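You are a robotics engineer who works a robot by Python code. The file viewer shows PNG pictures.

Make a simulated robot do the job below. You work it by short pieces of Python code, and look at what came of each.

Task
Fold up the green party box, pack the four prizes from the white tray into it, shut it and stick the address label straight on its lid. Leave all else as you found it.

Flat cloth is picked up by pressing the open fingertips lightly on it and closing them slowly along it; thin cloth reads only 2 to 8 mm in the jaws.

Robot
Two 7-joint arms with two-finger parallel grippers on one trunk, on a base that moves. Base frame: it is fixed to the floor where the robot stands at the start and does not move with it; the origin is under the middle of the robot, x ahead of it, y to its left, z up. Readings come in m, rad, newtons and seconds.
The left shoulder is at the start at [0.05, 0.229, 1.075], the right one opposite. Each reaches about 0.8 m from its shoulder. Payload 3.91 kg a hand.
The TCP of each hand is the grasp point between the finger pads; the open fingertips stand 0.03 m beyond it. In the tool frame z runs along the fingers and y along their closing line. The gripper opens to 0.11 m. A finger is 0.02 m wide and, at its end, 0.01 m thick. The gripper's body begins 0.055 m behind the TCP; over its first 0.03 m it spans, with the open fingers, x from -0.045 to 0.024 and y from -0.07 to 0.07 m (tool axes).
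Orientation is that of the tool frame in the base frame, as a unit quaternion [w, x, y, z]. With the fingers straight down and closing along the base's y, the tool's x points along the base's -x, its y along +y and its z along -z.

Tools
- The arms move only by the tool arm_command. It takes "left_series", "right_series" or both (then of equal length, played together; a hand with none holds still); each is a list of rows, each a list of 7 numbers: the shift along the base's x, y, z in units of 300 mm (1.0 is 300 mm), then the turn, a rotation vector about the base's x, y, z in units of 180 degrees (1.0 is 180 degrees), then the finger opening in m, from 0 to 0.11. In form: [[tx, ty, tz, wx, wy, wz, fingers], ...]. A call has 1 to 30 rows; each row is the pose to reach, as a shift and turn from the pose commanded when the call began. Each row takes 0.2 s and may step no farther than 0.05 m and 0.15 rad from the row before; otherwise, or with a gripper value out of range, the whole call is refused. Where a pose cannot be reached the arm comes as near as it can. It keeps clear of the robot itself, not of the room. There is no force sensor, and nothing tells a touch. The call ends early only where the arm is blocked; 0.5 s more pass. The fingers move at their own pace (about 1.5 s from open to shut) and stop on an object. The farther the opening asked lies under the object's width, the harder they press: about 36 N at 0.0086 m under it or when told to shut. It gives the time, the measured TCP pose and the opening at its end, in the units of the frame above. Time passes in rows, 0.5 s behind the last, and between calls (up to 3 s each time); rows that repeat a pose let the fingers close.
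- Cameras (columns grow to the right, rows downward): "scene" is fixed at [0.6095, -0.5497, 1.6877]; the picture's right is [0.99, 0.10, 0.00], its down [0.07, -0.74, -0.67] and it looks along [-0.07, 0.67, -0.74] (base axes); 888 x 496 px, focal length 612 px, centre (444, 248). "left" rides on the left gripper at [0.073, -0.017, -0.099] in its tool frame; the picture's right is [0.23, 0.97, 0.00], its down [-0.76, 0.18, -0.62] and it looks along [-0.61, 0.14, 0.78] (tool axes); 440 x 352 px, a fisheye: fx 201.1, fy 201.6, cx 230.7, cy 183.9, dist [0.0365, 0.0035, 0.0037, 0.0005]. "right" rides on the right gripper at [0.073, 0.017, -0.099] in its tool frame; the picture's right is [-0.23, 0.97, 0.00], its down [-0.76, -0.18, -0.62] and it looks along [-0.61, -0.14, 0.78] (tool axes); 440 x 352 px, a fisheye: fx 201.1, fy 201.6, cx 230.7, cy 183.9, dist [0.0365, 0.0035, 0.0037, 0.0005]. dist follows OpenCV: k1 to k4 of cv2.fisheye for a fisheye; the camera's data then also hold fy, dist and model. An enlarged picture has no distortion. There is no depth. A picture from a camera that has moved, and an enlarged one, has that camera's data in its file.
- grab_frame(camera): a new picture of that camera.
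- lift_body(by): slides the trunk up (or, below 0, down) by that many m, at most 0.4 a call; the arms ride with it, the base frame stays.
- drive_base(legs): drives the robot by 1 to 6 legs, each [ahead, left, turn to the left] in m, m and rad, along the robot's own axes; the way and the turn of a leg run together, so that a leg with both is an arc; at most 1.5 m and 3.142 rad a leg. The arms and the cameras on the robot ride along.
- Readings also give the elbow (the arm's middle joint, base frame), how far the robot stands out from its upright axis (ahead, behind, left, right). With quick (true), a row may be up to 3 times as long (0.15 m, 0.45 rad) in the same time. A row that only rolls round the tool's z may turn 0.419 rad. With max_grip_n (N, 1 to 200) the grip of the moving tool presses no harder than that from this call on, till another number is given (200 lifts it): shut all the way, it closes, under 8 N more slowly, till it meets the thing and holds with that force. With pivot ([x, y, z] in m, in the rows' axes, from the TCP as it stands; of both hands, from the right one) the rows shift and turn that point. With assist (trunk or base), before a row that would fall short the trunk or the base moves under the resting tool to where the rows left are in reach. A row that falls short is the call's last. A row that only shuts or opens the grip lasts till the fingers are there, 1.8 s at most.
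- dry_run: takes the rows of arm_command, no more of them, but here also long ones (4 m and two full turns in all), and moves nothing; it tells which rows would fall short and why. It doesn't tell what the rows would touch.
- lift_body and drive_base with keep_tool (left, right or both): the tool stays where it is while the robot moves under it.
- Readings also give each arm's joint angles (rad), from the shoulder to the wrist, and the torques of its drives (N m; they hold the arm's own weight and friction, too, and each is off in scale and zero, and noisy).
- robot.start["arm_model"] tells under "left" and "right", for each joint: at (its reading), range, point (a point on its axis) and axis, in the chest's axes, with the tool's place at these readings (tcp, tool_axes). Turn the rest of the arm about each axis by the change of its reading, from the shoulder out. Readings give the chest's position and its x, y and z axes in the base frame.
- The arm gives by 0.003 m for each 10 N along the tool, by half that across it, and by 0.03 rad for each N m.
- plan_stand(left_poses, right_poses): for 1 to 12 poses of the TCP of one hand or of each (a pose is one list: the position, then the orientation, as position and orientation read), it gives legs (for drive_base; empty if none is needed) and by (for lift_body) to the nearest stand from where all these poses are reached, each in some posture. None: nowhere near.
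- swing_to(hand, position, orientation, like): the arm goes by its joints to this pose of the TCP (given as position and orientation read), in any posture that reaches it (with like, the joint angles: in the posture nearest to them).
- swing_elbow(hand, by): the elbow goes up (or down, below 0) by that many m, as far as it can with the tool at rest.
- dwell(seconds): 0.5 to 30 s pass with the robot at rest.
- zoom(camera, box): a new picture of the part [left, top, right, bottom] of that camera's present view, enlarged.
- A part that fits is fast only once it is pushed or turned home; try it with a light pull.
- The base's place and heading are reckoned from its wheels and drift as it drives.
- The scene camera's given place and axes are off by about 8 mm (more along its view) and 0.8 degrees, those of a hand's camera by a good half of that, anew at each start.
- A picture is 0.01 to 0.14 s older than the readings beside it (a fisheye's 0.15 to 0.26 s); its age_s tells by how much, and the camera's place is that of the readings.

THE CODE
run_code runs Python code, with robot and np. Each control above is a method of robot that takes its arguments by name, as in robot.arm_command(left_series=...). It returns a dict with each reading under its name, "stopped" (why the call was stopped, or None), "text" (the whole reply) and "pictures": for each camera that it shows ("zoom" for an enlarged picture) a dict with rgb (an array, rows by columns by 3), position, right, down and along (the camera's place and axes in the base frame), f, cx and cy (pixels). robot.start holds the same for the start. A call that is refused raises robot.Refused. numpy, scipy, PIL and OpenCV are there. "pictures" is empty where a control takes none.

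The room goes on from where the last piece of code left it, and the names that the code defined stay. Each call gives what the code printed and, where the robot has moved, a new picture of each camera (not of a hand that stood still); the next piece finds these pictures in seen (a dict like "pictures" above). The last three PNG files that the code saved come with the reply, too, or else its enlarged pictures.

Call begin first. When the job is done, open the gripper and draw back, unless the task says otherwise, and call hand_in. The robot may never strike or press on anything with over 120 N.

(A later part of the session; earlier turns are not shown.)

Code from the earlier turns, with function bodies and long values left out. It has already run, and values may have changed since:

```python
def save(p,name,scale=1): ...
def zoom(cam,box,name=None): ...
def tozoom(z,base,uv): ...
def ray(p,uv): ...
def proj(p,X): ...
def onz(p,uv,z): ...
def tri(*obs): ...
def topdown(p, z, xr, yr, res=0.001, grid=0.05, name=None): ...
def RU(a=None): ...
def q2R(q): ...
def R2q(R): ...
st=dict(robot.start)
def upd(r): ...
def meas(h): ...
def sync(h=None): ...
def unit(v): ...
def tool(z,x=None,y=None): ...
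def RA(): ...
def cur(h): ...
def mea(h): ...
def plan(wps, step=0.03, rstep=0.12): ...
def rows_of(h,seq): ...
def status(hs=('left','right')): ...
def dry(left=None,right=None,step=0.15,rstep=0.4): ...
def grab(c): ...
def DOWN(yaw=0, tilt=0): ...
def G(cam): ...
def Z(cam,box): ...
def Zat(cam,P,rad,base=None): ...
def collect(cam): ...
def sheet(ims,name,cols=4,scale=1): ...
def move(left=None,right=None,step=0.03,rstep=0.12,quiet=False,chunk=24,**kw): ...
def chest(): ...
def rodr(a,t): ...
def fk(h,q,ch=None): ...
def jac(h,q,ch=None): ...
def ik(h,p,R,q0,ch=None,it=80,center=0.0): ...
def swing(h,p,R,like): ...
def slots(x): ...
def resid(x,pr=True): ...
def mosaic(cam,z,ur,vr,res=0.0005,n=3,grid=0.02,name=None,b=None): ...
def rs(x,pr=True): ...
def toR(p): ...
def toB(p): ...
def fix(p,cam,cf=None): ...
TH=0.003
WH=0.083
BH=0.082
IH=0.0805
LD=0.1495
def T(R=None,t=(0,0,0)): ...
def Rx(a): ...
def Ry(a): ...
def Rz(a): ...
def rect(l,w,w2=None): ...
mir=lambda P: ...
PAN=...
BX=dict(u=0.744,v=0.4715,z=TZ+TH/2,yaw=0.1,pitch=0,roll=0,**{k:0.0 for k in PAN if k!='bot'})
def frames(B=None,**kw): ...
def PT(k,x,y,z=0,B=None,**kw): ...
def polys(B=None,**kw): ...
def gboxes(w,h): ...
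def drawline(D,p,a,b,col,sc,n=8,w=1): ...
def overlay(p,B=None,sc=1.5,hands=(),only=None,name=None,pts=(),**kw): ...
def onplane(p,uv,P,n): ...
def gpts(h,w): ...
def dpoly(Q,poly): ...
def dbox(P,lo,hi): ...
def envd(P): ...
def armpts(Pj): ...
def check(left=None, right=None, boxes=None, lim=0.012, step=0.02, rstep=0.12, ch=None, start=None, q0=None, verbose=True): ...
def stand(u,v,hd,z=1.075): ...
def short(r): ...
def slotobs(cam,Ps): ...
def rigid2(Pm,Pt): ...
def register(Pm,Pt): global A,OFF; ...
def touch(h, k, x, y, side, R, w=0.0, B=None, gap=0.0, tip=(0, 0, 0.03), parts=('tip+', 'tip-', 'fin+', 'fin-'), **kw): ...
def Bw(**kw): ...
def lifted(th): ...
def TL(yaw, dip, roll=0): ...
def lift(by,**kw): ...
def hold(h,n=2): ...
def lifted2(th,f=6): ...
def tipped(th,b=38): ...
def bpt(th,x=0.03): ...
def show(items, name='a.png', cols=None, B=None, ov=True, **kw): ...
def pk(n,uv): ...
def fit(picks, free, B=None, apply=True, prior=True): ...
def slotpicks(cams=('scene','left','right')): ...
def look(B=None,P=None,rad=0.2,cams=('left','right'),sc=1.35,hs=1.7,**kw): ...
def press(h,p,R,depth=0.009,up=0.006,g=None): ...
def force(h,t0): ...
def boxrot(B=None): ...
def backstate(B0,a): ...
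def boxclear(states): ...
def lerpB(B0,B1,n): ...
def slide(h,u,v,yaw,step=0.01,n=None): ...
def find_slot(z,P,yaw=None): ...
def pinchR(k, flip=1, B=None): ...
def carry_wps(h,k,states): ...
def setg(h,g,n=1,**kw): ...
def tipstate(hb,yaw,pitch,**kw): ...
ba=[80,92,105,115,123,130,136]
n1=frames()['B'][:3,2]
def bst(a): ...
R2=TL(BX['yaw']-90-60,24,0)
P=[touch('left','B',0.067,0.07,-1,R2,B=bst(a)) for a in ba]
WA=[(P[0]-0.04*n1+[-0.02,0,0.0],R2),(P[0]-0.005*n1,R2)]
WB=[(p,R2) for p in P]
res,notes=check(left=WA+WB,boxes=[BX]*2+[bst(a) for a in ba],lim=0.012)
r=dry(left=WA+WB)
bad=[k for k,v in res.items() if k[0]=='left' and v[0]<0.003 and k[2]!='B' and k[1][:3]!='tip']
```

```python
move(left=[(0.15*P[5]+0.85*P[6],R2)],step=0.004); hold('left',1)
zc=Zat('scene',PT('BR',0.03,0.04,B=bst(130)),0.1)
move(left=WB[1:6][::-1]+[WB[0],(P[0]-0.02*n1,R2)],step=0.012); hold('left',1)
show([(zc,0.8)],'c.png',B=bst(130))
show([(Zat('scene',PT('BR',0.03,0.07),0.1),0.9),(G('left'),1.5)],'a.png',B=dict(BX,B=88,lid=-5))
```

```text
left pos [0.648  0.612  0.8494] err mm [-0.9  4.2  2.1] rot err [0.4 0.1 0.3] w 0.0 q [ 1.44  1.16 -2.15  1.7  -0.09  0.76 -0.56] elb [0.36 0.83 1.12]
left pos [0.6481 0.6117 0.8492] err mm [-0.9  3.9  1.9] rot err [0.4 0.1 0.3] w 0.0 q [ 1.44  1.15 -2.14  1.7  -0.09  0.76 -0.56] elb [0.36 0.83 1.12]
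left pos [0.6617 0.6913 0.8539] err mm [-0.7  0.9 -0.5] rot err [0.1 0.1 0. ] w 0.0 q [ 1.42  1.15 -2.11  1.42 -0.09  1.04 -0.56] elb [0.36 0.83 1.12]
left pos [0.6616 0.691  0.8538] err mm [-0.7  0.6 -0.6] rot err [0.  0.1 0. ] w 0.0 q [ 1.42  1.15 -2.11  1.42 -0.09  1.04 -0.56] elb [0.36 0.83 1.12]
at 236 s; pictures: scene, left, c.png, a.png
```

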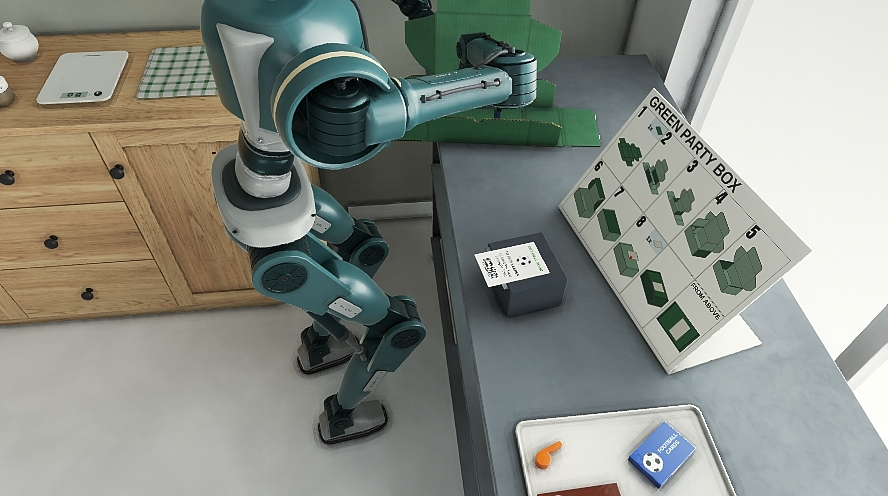

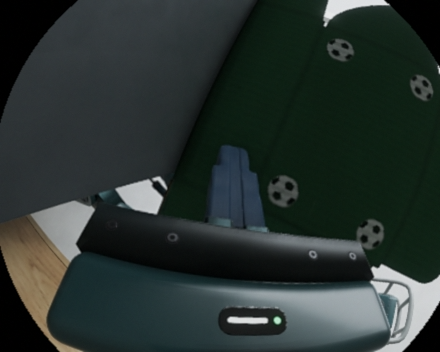

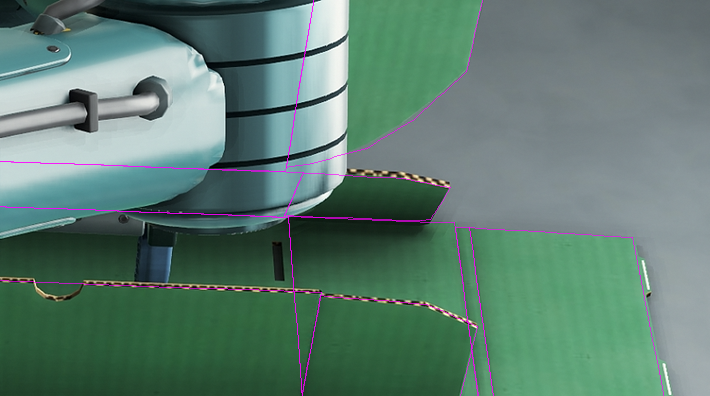

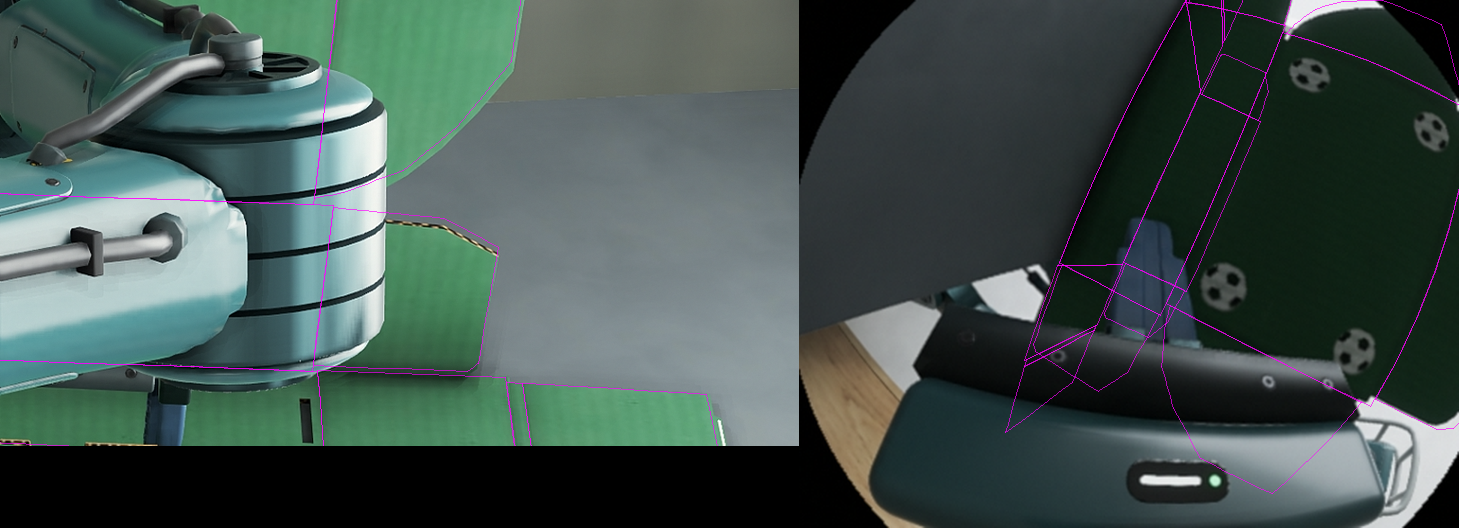

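```python
BX.update(B=90,lid=-4)
p=cur('left')[0]
WA=[(p+[-0.05,0.04,0.02],R2),([0.52,0.76,0.93],TL(-35,30,0))]
res,n_=check(left=WA,lim=0.02); r=dry(left=WA)
move(left=WA,step=0.02)
Rp=pinchR('F',1); pp=PT('F',WH-0.003,0.04); zt=Rp.apply([0,0,1])
p=cur('right')[0]
WR=[(p+[0,0,0.02],None),(p+[0,0,0.13],None,0.04),(pp-0.075*zt,DOWN(BX['yaw']+45,-5)),(pp-0.07*zt,Rp),(pp-0.04*zt,Rp)]
res,n_=check(right=WR[1:]+[(pp,Rp)],lim=0.02)
move(right=WR[:2],step=0.02); hold('right',1)
look(cams=('right',),rad=0.22)
```

```text
R.tip+-bot -0@0; R.tip--bot -0@0; R.fin+-bot 15@0; R.fin--bot 15@0
left end q [ 0.76  1.94 -1.46  2.03  0.    0.65 -0.5 ]
every row is in reach
left pos [0.5176 0.7584 0.9334] err mm [-2.4 -1.6  3.4] rot err [ 0.2 -0.2 -0.2] w 0.0 q [ 1.48  2.   -1.94  2.04 -0.51  0.73 -0.06] elb [0.12 0.78 1.16]
R.tip+-bot 7@0; R.tip--bot 7@0; R.tip+-table 10@0; R.tip--table 10@0; R.fin--F 18@4; R.tip--F 18@4; R.tip+-F 18@4; R.fin+-F 18@4
right end q [ 1.34  0.29 -1.61  1.6   1.31 -1.28 -1.37]
right pos [0.6955 0.501  0.9331] err mm [-0.4  1.9  2.1] rot err [ 0.3  0.  -0.1] w 0.0403 q [ 1.67 -0.04 -1.78  1.42  1.7  -1.38  0.33] elb [0.72 0.2  1.18]
right pos [0.6953 0.5012 0.9328] err mm [-0.5  2.2  1.8] rot err [ 0.3  0.  -0.1] w 0.0403 q [ 1.67 -0.04 -1.78  1.42  1.7  -1.38  0.33] elb [0.72 0.2  1.18]
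at 241 s; pictures: scene, right, left, a.png, b.png
```

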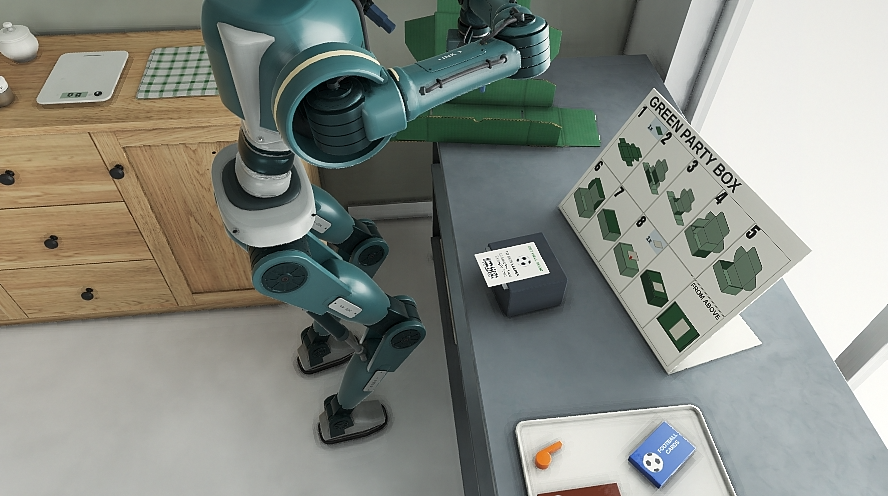

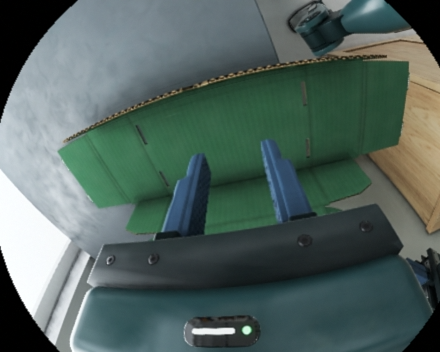

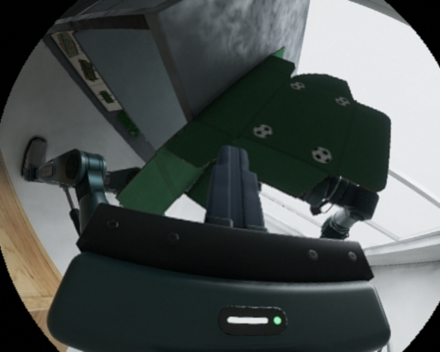

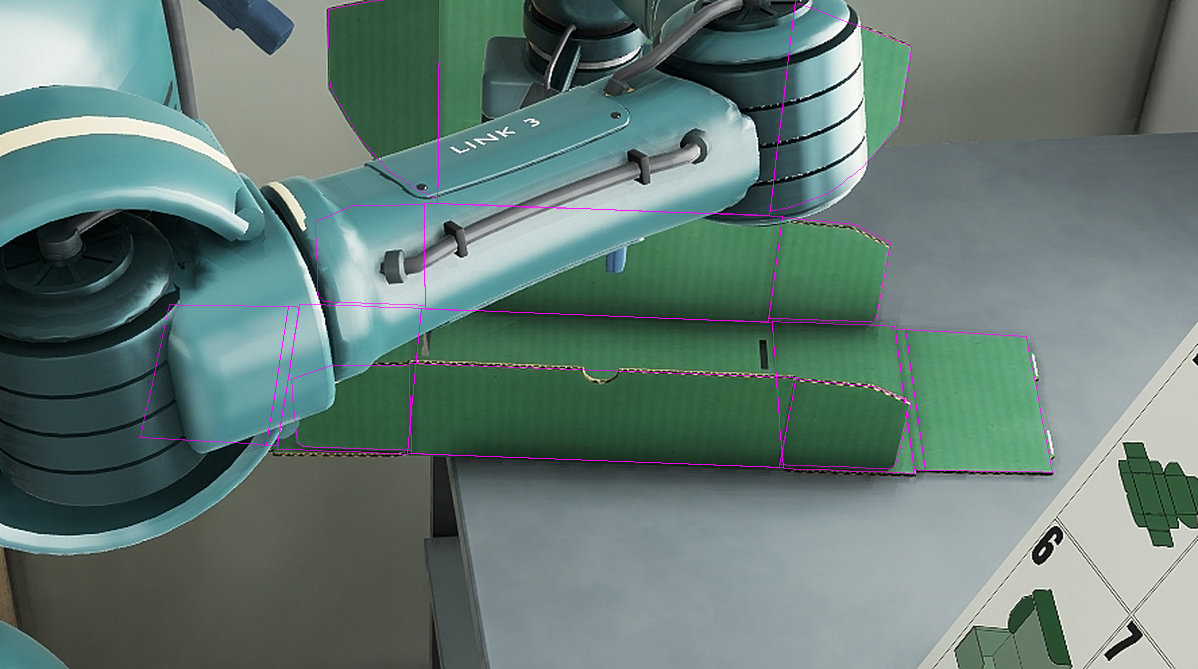

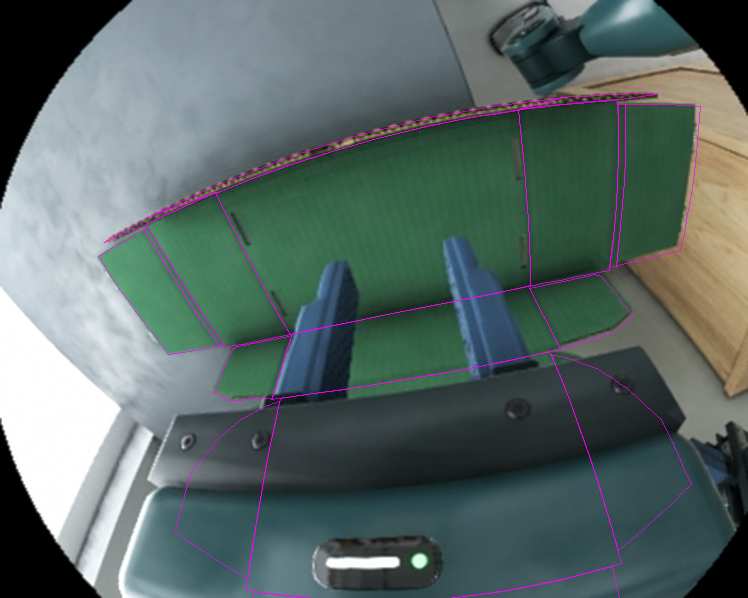

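```python
move(right=WR[2:]); move(right=[(pp,Rp)],step=0.012); setg('right',0.0,2)
B1=Bw(u=0.71,v=0.535,yaw=25); B2=Bw(u=0.70,v=0.50,yaw=0)
sts=lerpB(BX,B1,14)[1:]+lerpB(B1,B2,7)[1:]
boxclear(sts); W=[(p+[0,0,0.001],R) for p,R in carry_wps('right','F',sts)]; W.append((W[-1][0]-[0,0,0.002],W[-1][1]))
res,n_=check(right=W,boxes=sts+[sts[-1]],lim=0.03); r=dry(right=W)
if not [k for k in res if k[0]=='left'] and 'every row' in r['text']:
    move(right=W,step=0.01,rstep=0.08); BX.update(sts[-1]); hold('right',1)
    pk_=slotpicks(); 
    if len(pk_)>1: fit(pk_,'u v yaw')
    look(cams=('left','right'),rad=0.22)
```

```text
right pos [0.7464 0.4306 0.8967] err mm [ 0.8  0.2 -2.6] rot err [-0.1  0.   0.4] w 0.0403 q [ 1.57  0.3  -1.79  1.66  1.5  -1.17 -1.33] elb [0.74 0.1  1.15]
right pos [0.7453 0.4379 0.8612] err mm [-1.5 -0.1  1.2] rot err [-0.2  0.1  0.1] w 0.0403 q [ 1.51  0.26 -1.83  1.6   1.45 -1.11 -1.33] elb [0.74 0.12 1.13]
right pos [0.7454 0.4378 0.861 ] err mm [-1.4 -0.1  1. ] rot err [-0.1  0.2  0.1] w 0.0027 q [ 1.51  0.26 -1.83  1.6   1.45 -1.11 -1.33] elb [0.74 0.12 1.13]
{'disp': (0.106, 'IR', 18), 'cab': (0.14, 'IL', 3), 'wall': (0.194, 'IL', 12), 'stand': (0.027, 'IR', 15), 'standbase': (0.028, 'IR', 15)}
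R.tip+-F -1@13; R.tip--F -1@13; R.fin+-F -1@13; R.fin--F -1@13
right end q [ 1.43 -0.04 -1.81  1.8   1.22 -1.49  0.6 ]
every row is in reach
right pos [0.6093 0.4596 0.8595] err mm [ 1.6 -0.4  0.5] rot err [ 0.1 -0.2 -0.2] w 0.0027 q [ 1.44 -0.04 -1.81  1.8   1.22 -1.48  0.6 ] elb [0.72 0.2  1.11]
right pos [0.6093 0.4597 0.8595] err mm [ 1.6 -0.3  0.5] rot err [ 0.1 -0.2 -0.2] w 0.0027 q [ 1.44 -0.04 -1.81  1.8   1.22 -1.48  0.6 ] elb [0.72 0.2  1.11]
scene 2; scene 3; left 0; right 0; right 2; right 3; {'u': 0.7003, 'v': 0.4993, 'yaw': -0.0} [0.1, 0.4, 2.5, 1.3, 0.4, 0.2]
at 251 s; pictures: scene, right, a.png, b.png
```

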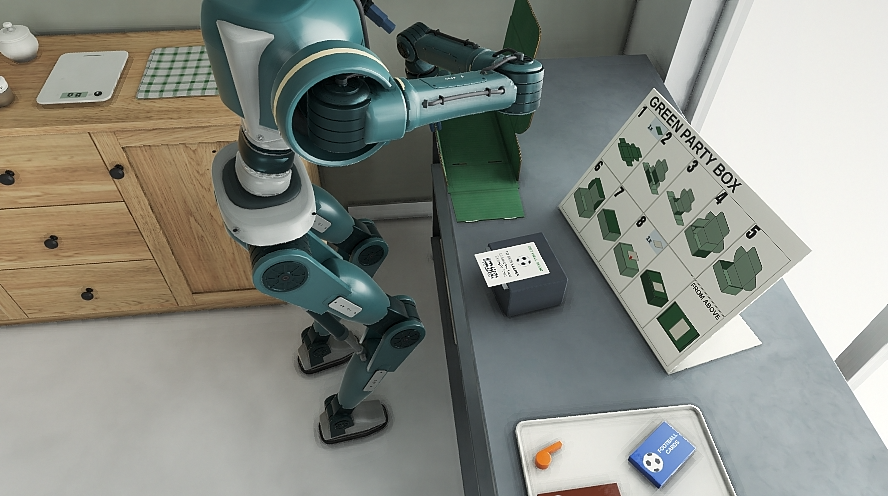

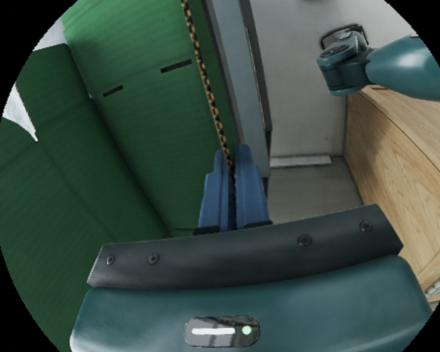

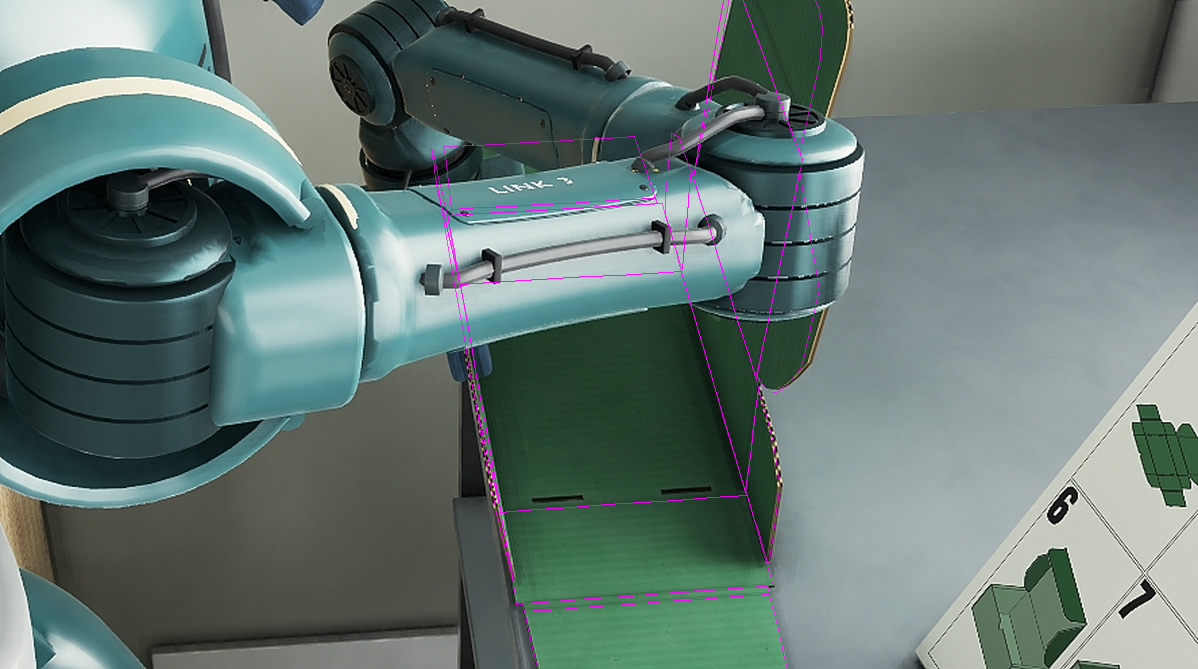

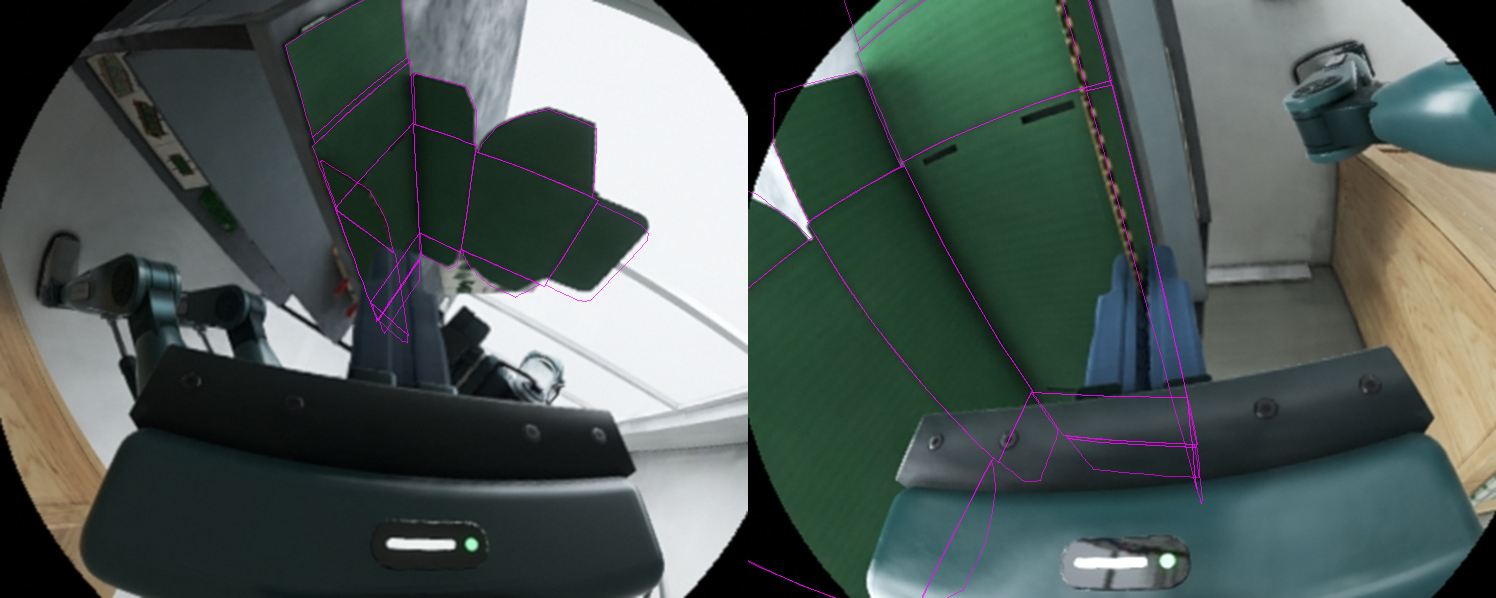

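```python
BX.update(lid=-8)
sts=[Bw(u=0.672,v=0.49,yaw=0)]
W=[(p+[0,0,0.001],R) for p,R in carry_wps('right','F',sts)]; W.append((W[-1][0]-[0,0,0.001],W[-1][1]))
move(right=W,step=0.008); BX.update(sts[-1]); setg('right',0.03,1)
p,R=cur('right'); move(right=[(p-0.075*R.apply([0,0,1]),R)],step=0.015); hold('right',1)
fit(slotpicks(),'u v yaw')
ph=PT('bot',0.015,-0.02,TH/2)+[0,0,0.03]; Rh=DOWN(BX['yaw'])
WR=[(ph+[-0.04,0,0.125],DOWN(45),0.09),(ph+[-0.01,0,0.115],Rh),(ph+[0,0,0.012],Rh)]
res,n_=check(right=WR,lim=0.015)
RL=TL(-40,40,0); fa=[79,90,100,110,120,126,132]
pf=[touch('left','F',WH-0.02,-0.065,-1,RL,F=a) for a in fa]
WL=[([0.55,0.68,0.88],RL),(pf[0]+[-0.012,0.01,0],RL)]+[(p,RL) for p in pf]
res,n_=check(left=WL,boxes=[BX]*2+[Bw(F=a) for a in fa],start={'right':(ph,Rh,0.09)},lim=0.015); r=dry(left=WL)
look(cams=('right',),rad=0)
```

```text
right pos [0.5795 0.4501 0.8599] err mm [ 0.1 -0.6  0.9] rot err [ 0.1 -0.2 -0.2] w 0.0027 q [ 1.42 -0.06 -1.82  1.88  1.2  -1.52  0.7 ] elb [0.71 0.21 1.1 ]
right pos [0.5793 0.4498 0.8594] err mm [-0.1 -0.9  0.4] rot err [ 0.1  0.  -0.2] w 0.0304 q [ 1.42 -0.06 -1.82  1.88  1.2  -1.52  0.7 ] elb [0.71 0.21 1.1 ]
right pos [0.5643 0.4498 0.9343] err mm [-0.7 -0.8  1.7] rot err [ 0.1  0.  -0.2] w 0.0304 q [ 1.54 -0.08 -1.66  1.95  1.37 -1.63  0.74] elb [0.71 0.22 1.14]
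right pos [0.5644 0.4499 0.9341] err mm [-0.6 -0.8  1.5] rot err [ 0.1  0.  -0.2] w 0.0304 q [ 1.54 -0.08 -1.66  1.95  1.37 -1.63  0.74] elb [0.71 0.22 1.14]
scene 0; scene 2; scene 3; left 0; right 1; right 2; right 3; {'u': 0.6709, 'v': 0.49, 'yaw': 0.2} [0.8, 0.4, 0.3, 2.1, 0.9, 0.3, 0.4]
R.tip+-bot 12@2; R.tip--bot 12@2; R.tip+-table 15@2; R.tip--table 15@2
right end q [ 1.31  0.04 -1.71  1.47  1.33 -1.4   1.74]
R.tip+-bot -0@0; R.tip--bot -0@0; L.tip+-F 0@6; L.tip--F 0@8; L.tip+-FL 3@1; L.tip--FL 5@1; L.fin+-F 12@2; H.- 39@8
left end q [ 0.3   1.31 -0.92  2.26 -2.1   0.43  1.48]
every row is in reach
at 255 s; pictures: scene, right, b.png
```

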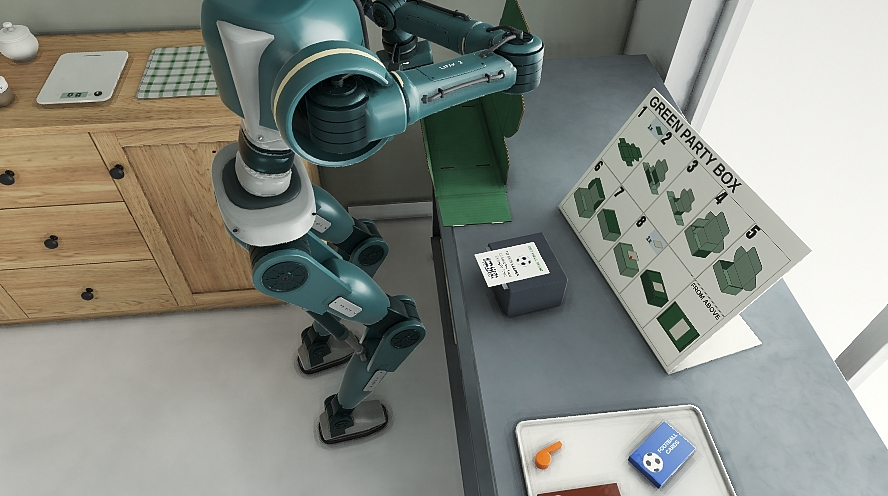

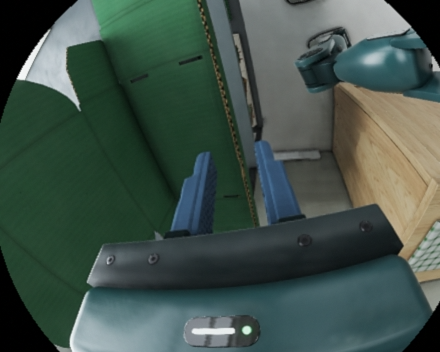

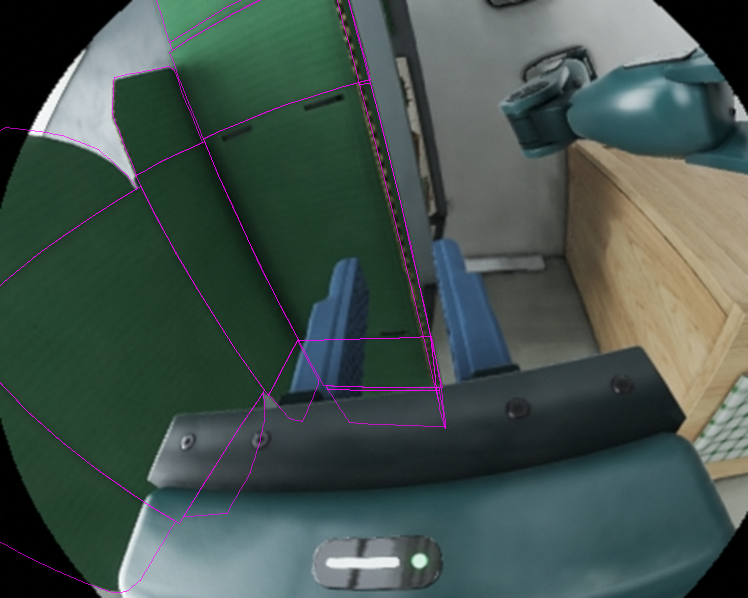

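```python
move(right=WR); press('right',ph,Rh,0.011)
move(left=WL[:2],step=0.02); move(left=WL[2:],step=0.007); hold('left',1)
zc=Zat('scene',PT('FR',0.02,-0.04,F=128),0.08)
move(left=WL[3:-1][::-1]+[(pf[0]+[-0.008,0,0],RL)],step=0.012); hold('left',1)
show([(zc,0.7)],'c.png',F=128)
show([(Zat('scene',PT('FR',0.02,-0.04,F=88),0.08),0.8),(G('left'),1.5)],'a.png',F=88)
```

```text
right pos [0.6837 0.4701 0.8235] err mm [-2.2 -0.  -1.5] rot err [0.  0.  0.3] w 0.0895 q [ 1.28  0.05 -1.67  1.48  1.29 -1.44  1.73] elb [0.72 0.17 1.06]
right pos [0.6861 0.4703 0.813 ] err mm [ 0.2  0.2 11. ] rot err [-0.  -0.1  0.3] w 0.0895 q [ 1.26  0.04 -1.68  1.45  1.27 -1.42  1.71] elb [0.71 0.17 1.05]
force [ -2.2 -11.1  25.7]
left pos [0.5379 0.5789 0.8625] err mm [-0.3 -0.6  2.6] rot err [ 0.2 -0.3 -0.3] w 0.0 q [ 1.05  1.6  -1.86  2.42 -2.35  0.18  1.69] elb [0.23 0.83 1.14]
left pos [0.6107 0.5703 0.8543] err mm [-1.8  0.6  1.5] rot err [ 0.  -0.  -0.1] w 0.0 q [ 1.2   1.35 -1.9   2.26 -2.38  0.26  1.87] elb [0.3  0.84 1.12]
left pos [0.6108 0.5703 0.8542] err mm [-1.7  0.6  1.4] rot err [ 0.1  0.  -0. ] w 0.0 q [ 1.2   1.35 -1.9   2.26 -2.38  0.26  1.87] elb [0.3  0.84 1.12]
left pos [0.5413 0.57   0.8632] err mm [-0.9  0.5  3.3] rot err [ 0.2 -0.1 -0.1] w 0.0 q [ 1.09  1.57 -1.92  2.44 -2.57  0.21  1.91] elb [0.23 0.83 1.14]
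left pos [0.5414 0.5699 0.863 ] err mm [-0.8  0.4  3.1] rot err [ 0.1 -0.1 -0.1] w 0.0 q [ 1.09  1.56 -1.92  2.43 -2.56  0.21  1.91] elb [0.23 0.83 1.14]
at 269 s; pictures: scene, right, left, c.png, a.png
```

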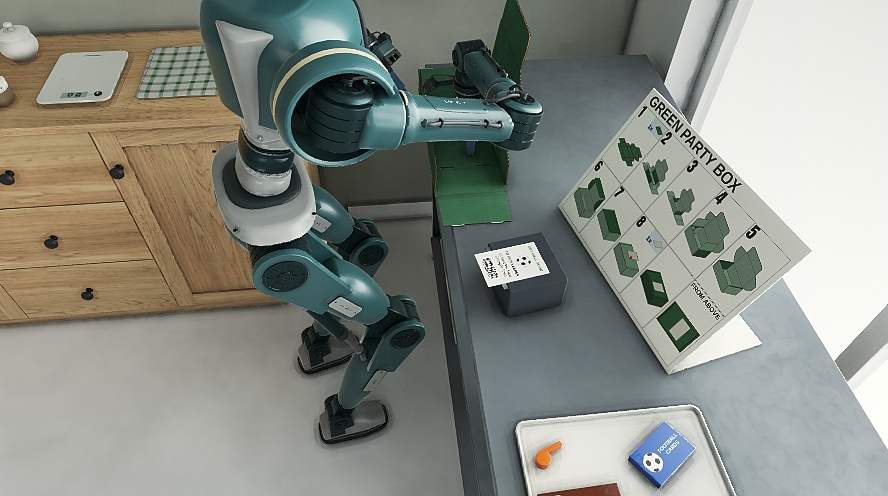

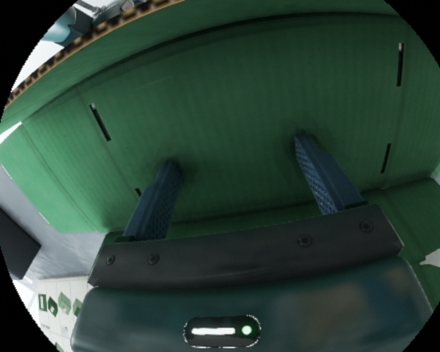

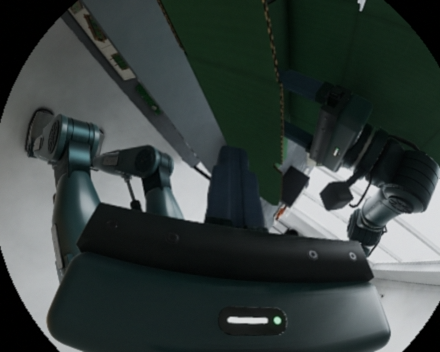

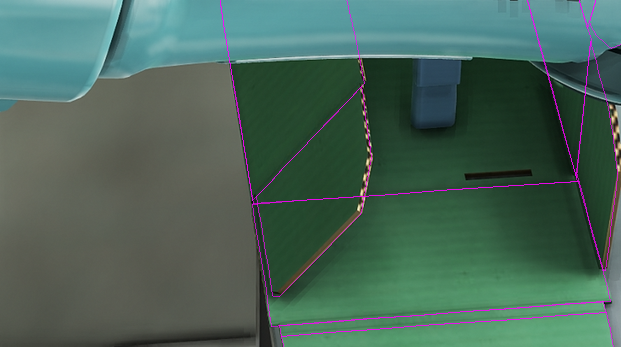

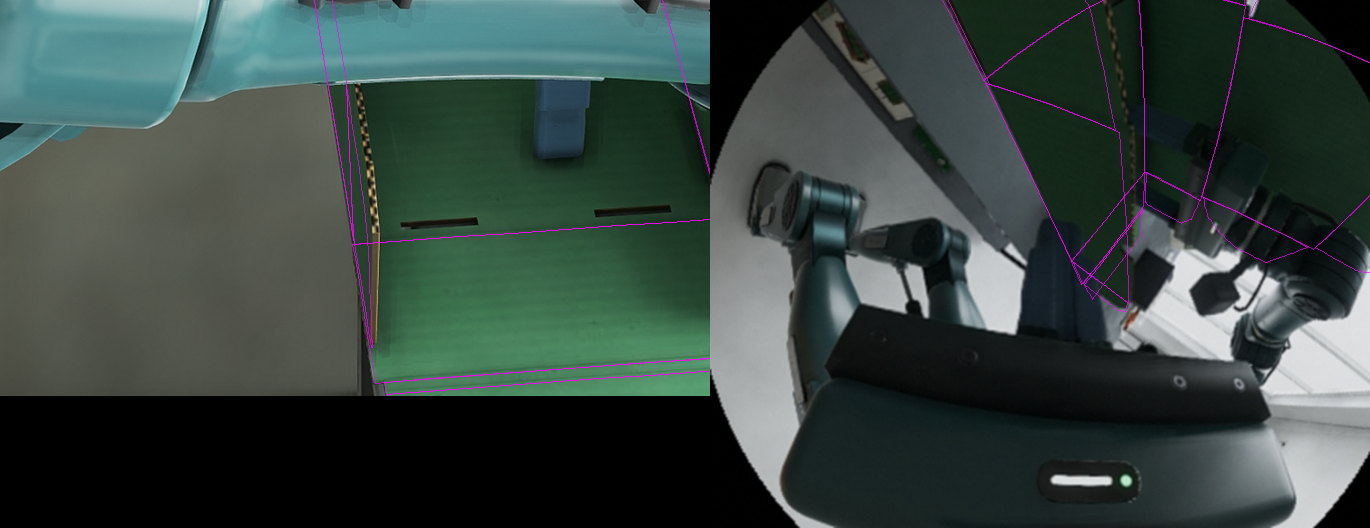

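```python
BX.update(F=92)
def earpath(h,k,R,angs,x=0.054,hgt=0.04,**kw):
    y=hgt if PAN[k][2][1][1]>0 else -hgt
    Rs=R if isinstance(R,list) else [R]*len(angs)
    return [(touch(h,k,x,y,-1,R_,**{k:a},**kw),R_) for a,R_ in zip(angs,Rs)]
ea=[0,15,30,45,60,75,90,105,118,128]
RF=TL(-78,38,0); WF=earpath('left','FL',RF,ea)
pre=[([0.55,0.66,0.86],TL(-60,38,0)),(WF[0][0]+[-0.012,0,0],RF)]
res,n_=check(left=pre+WF,boxes=[BX]*2+[Bw(FL=a) for a in ea],lim=0.012); r=dry(left=pre+WF)
for yw,dip,roll in [(-92,32,0),(-85,35,0),(-92,32,180)]:
    RB=TL(yw,dip,roll); WBL=earpath('left','BL',RB,ea)
    res,n_=check(left=WBL,boxes=[Bw(BL=a,FL=92) for a in ea],start={'left':(WBL[0][0],RB,0)},q0={'left':[1.2,0.8,-1.6,1.0,0.3,-0.9,-0.5+np.radians(roll)*.7]},lim=0.012)
```

```text
L.tip+-FL 0@2; R.tip+-bot 0@0; R.tip--bot 0@0; L.tip--FL 1@2; L.fin+-FL 4@2; L.fin--FL 7@2
left end q [ 0.77  1.13 -1.21  1.73 -0.98  0.97  0.06]
every row is in reach
L.tip+-BL -0@9; L.fin+-BL 0@0; R.tip+-bot 0@0; R.tip--bot 0@0; L.tip--BL 0@0; L.fin--BL 4@0
left end q [ 1.06  0.86 -1.47  1.28 -0.74  1.27 -0.25]
L.tip+-BL -0@5; L.fin+-BL 0@0; R.tip+-bot 0@0; R.tip--bot 0@0; L.tip--BL 1@0; L.fin--BL 2@0
left end q [ 1.03  0.94 -1.45  1.42 -0.8   1.12 -0.12]
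L.tip--BL -0@9; L.fin--BL 0@0; R.tip+-bot 0@0; R.tip--bot 0@0; L.tip+-BL 0@0; L.fin+-BL 4@0
left end q [ 0.71  0.75 -0.84  1.28  2.01 -1.49 -0.09]
at 269 s; pictures: scene
```

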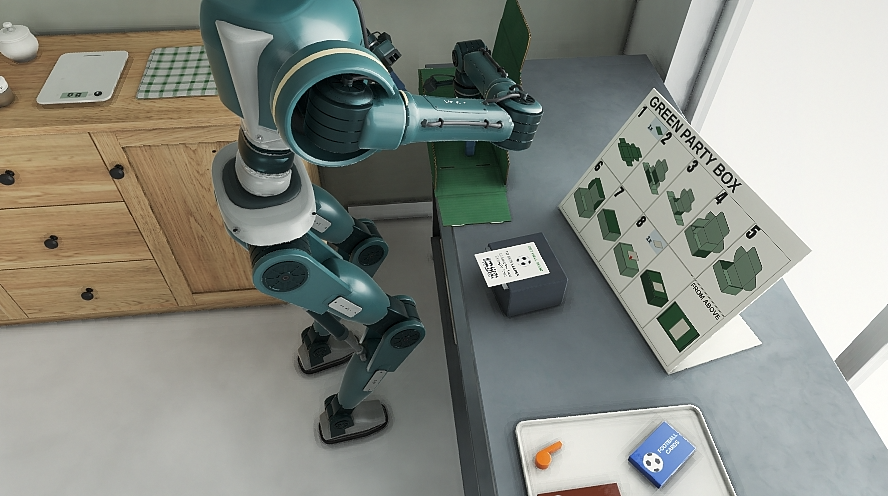

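```python
move(left=pre,step=0.02); move(left=WF,step=0.008); hold('left',1)
show([(G('left'),1.5),(G('right'),1.5)],'c.png',FL=128)
move(left=WF[5:-1][::-1]+[(WF[5][0]+[0,0.02,0.01],RF)],step=0.012); hold('left',1)
show([(G('left'),1.7),(G('right'),1.7)],'a.png',FL=90)
```

```text
left pos [0.5642 0.6823 0.8421] err mm [-1.4 -0.6  1.7] rot err [-0.2  0.1  0.1] w 0.0 q [ 1.18  1.41 -1.79  1.74 -0.65  1.   -0.32] elb [0.28 0.84 1.13]
['stopped in row 20 (right hand): the arm was blocked; the commanded pose is now the measured one']
STOPPED stopped in row 20 (right hand): the arm was blocked; the commanded pose is now the measured one
left pos [0.6412 0.6384 0.8412] err mm [ 0.4 32.1  3. ] rot err [1.1 0.4 1.4] w 0.0 q [ 1.3   1.19 -1.84  1.68 -0.68  0.87 -0.13] elb [0.35 0.83 1.11]
Traceback (most recent call last):
  File "code75", line 1, in <module>
    move(left=pre,step=0.02); move(left=WF,step=0.008); hold('left',1)
                              ~~~~^^^^^^^^^^^^^^^^^^^^
  File "code13", line 18, in move
    raise RuntimeError('stopped')
RuntimeError: stopped
at 276 s; pictures: scene, right, left
```

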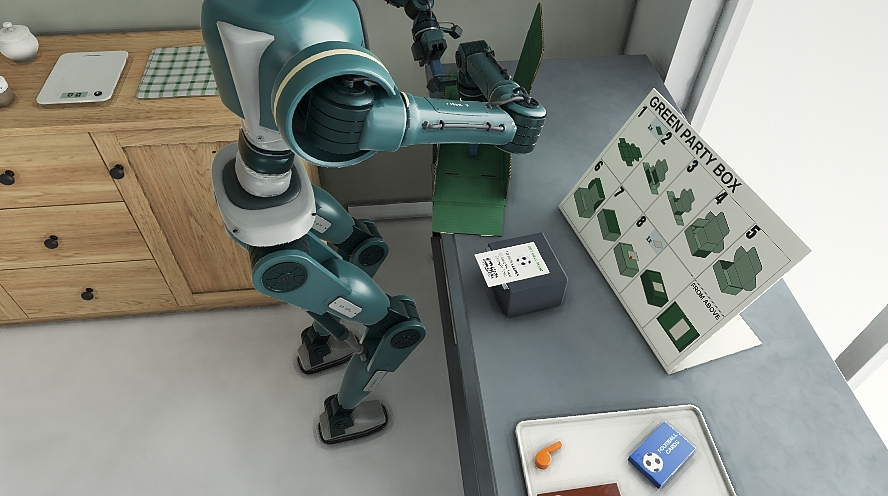

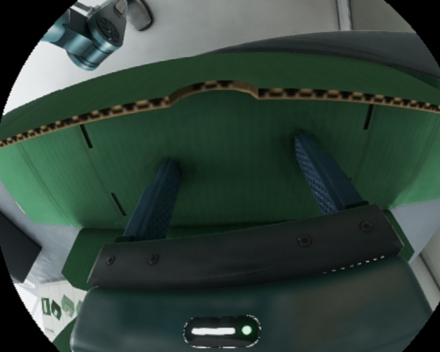

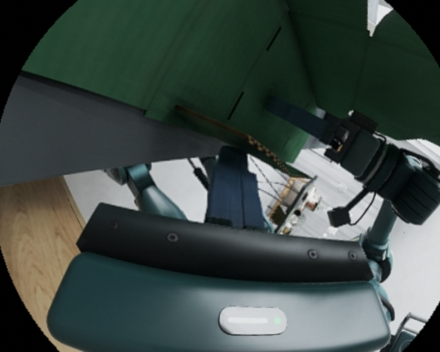

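```python
sync(); status(); print(np.round(st['left_joint torques'],1),np.round(st['right_joint torques'],1))
show([(G('left'),1.8),(Zat('left',PT('FL',0.04,0.02,FL=30),0.07),1.5)],'a.png',ov=False)
show([(Zat('scene',PT('bot',0,0,0.04),0.2),1.35)],'b.png',ov=False)
```

```text
left pos [0.6412 0.6384 0.8412] err mm [0. 0. 0.] rot err [0. 0. 0.] w 0.0 q [ 1.3   1.19 -1.84  1.68 -0.68  0.87 -0.13] elb [0.35 0.83 1.11]
right pos [0.6938 0.4667 0.8163] err mm [0. 0. 0.] rot err [0. 0. 0.] w 0.0901 q [ 1.26  0.08 -1.67  1.48  1.25 -1.4   1.74] elb [0.72 0.17 1.05]
[ 9.3  2.1  5.3  1.3  0.8  0.  -0.1] [15.1 -1.6  5.1  1.7  0.   0.  -0. ]
at 276 s; pictures: a.png, b.png
```

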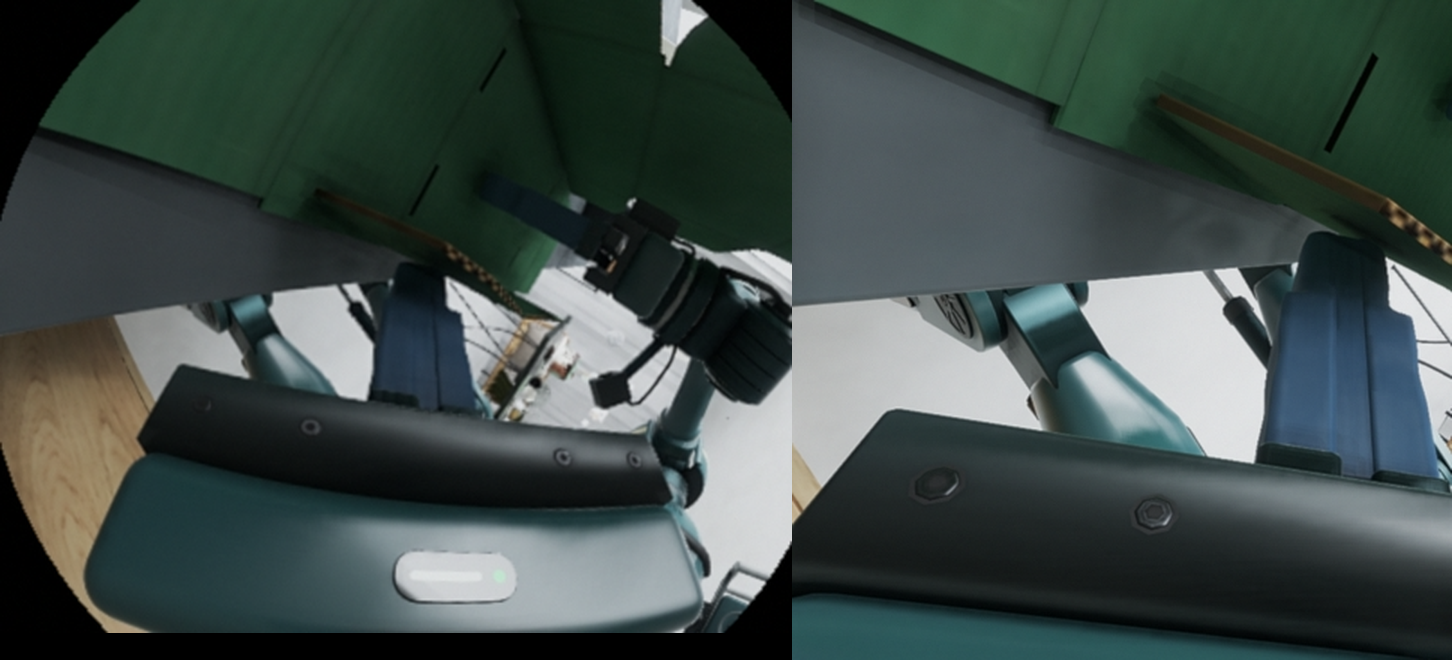

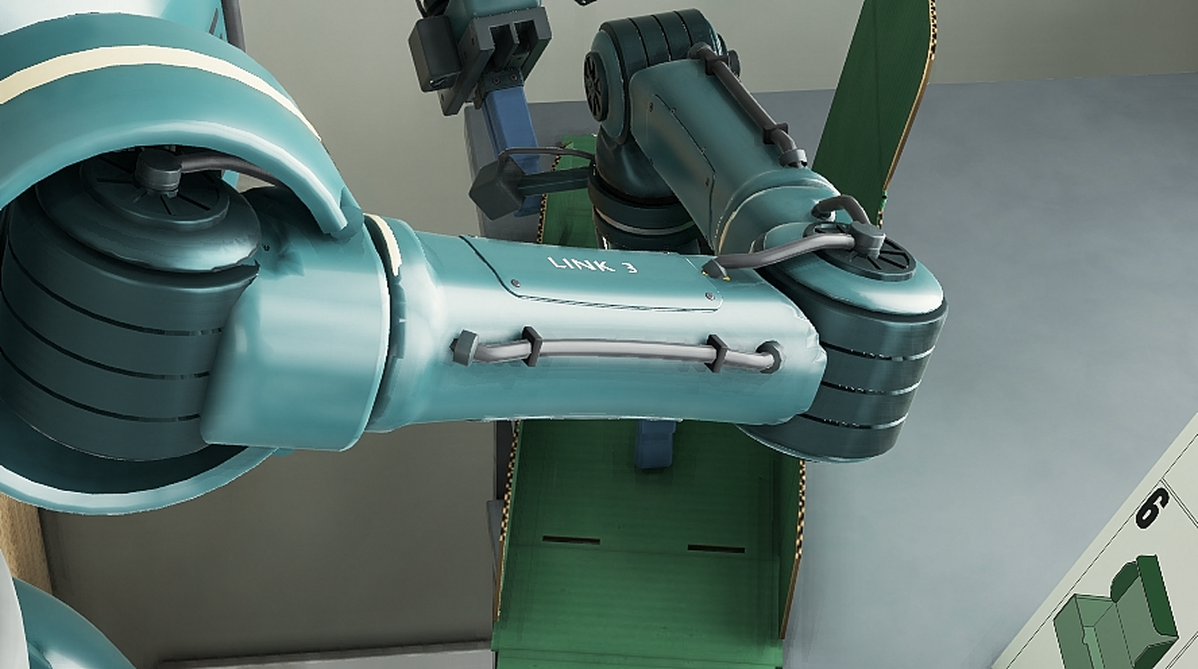

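```python
p,R=cur('left'); move(left=[(p+[-0.015,0.015,0.005],R),(p+[-0.03,0.05,0.04],R)],step=0.01); hold('left',1)
BX.update(u=0.69,v=0.475,yaw=-10,FL=15)
fit([('b',(571,540),'bot',(-0.0405,-0.112)),('b',(716,549),'bot',(0.0405,-0.112)),('a',(424,190),'bot',(-0.0405,0.112)),('a',(493,69),'bot',(0.0405,0.112))],'u v yaw')
fit(slotpicks(),'u v yaw')
look(cams=('left','right'),rad=0.2)
```

```text
left pos [0.6106 0.6884 0.8828] err mm [-0.6  0.   1.6] rot err [-0.  -0.1  0.1] w 0.0 q [ 1.35  1.35 -1.8   1.7  -0.68  1.05 -0.16] elb [0.3  0.84 1.13]
left pos [0.6106 0.6883 0.8828] err mm [-0.6 -0.1  1.6] rot err [-0.  -0.1  0.1] w 0.0 q [ 1.35  1.35 -1.8   1.7  -0.68  1.05 -0.16] elb [0.3  0.84 1.13]
{'u': 0.6978, 'v': 0.4585, 'yaw': -10.3} [2.0, 1.2, 2.6, 3.2]
scene 2; scene 3; left 0; right 2; {'u': 0.6994, 'v': 0.4594, 'yaw': -10.7} [0.5, 0.7, 0.8, 0.6]
at 279 s; pictures: scene, left, a.png, b.png
```

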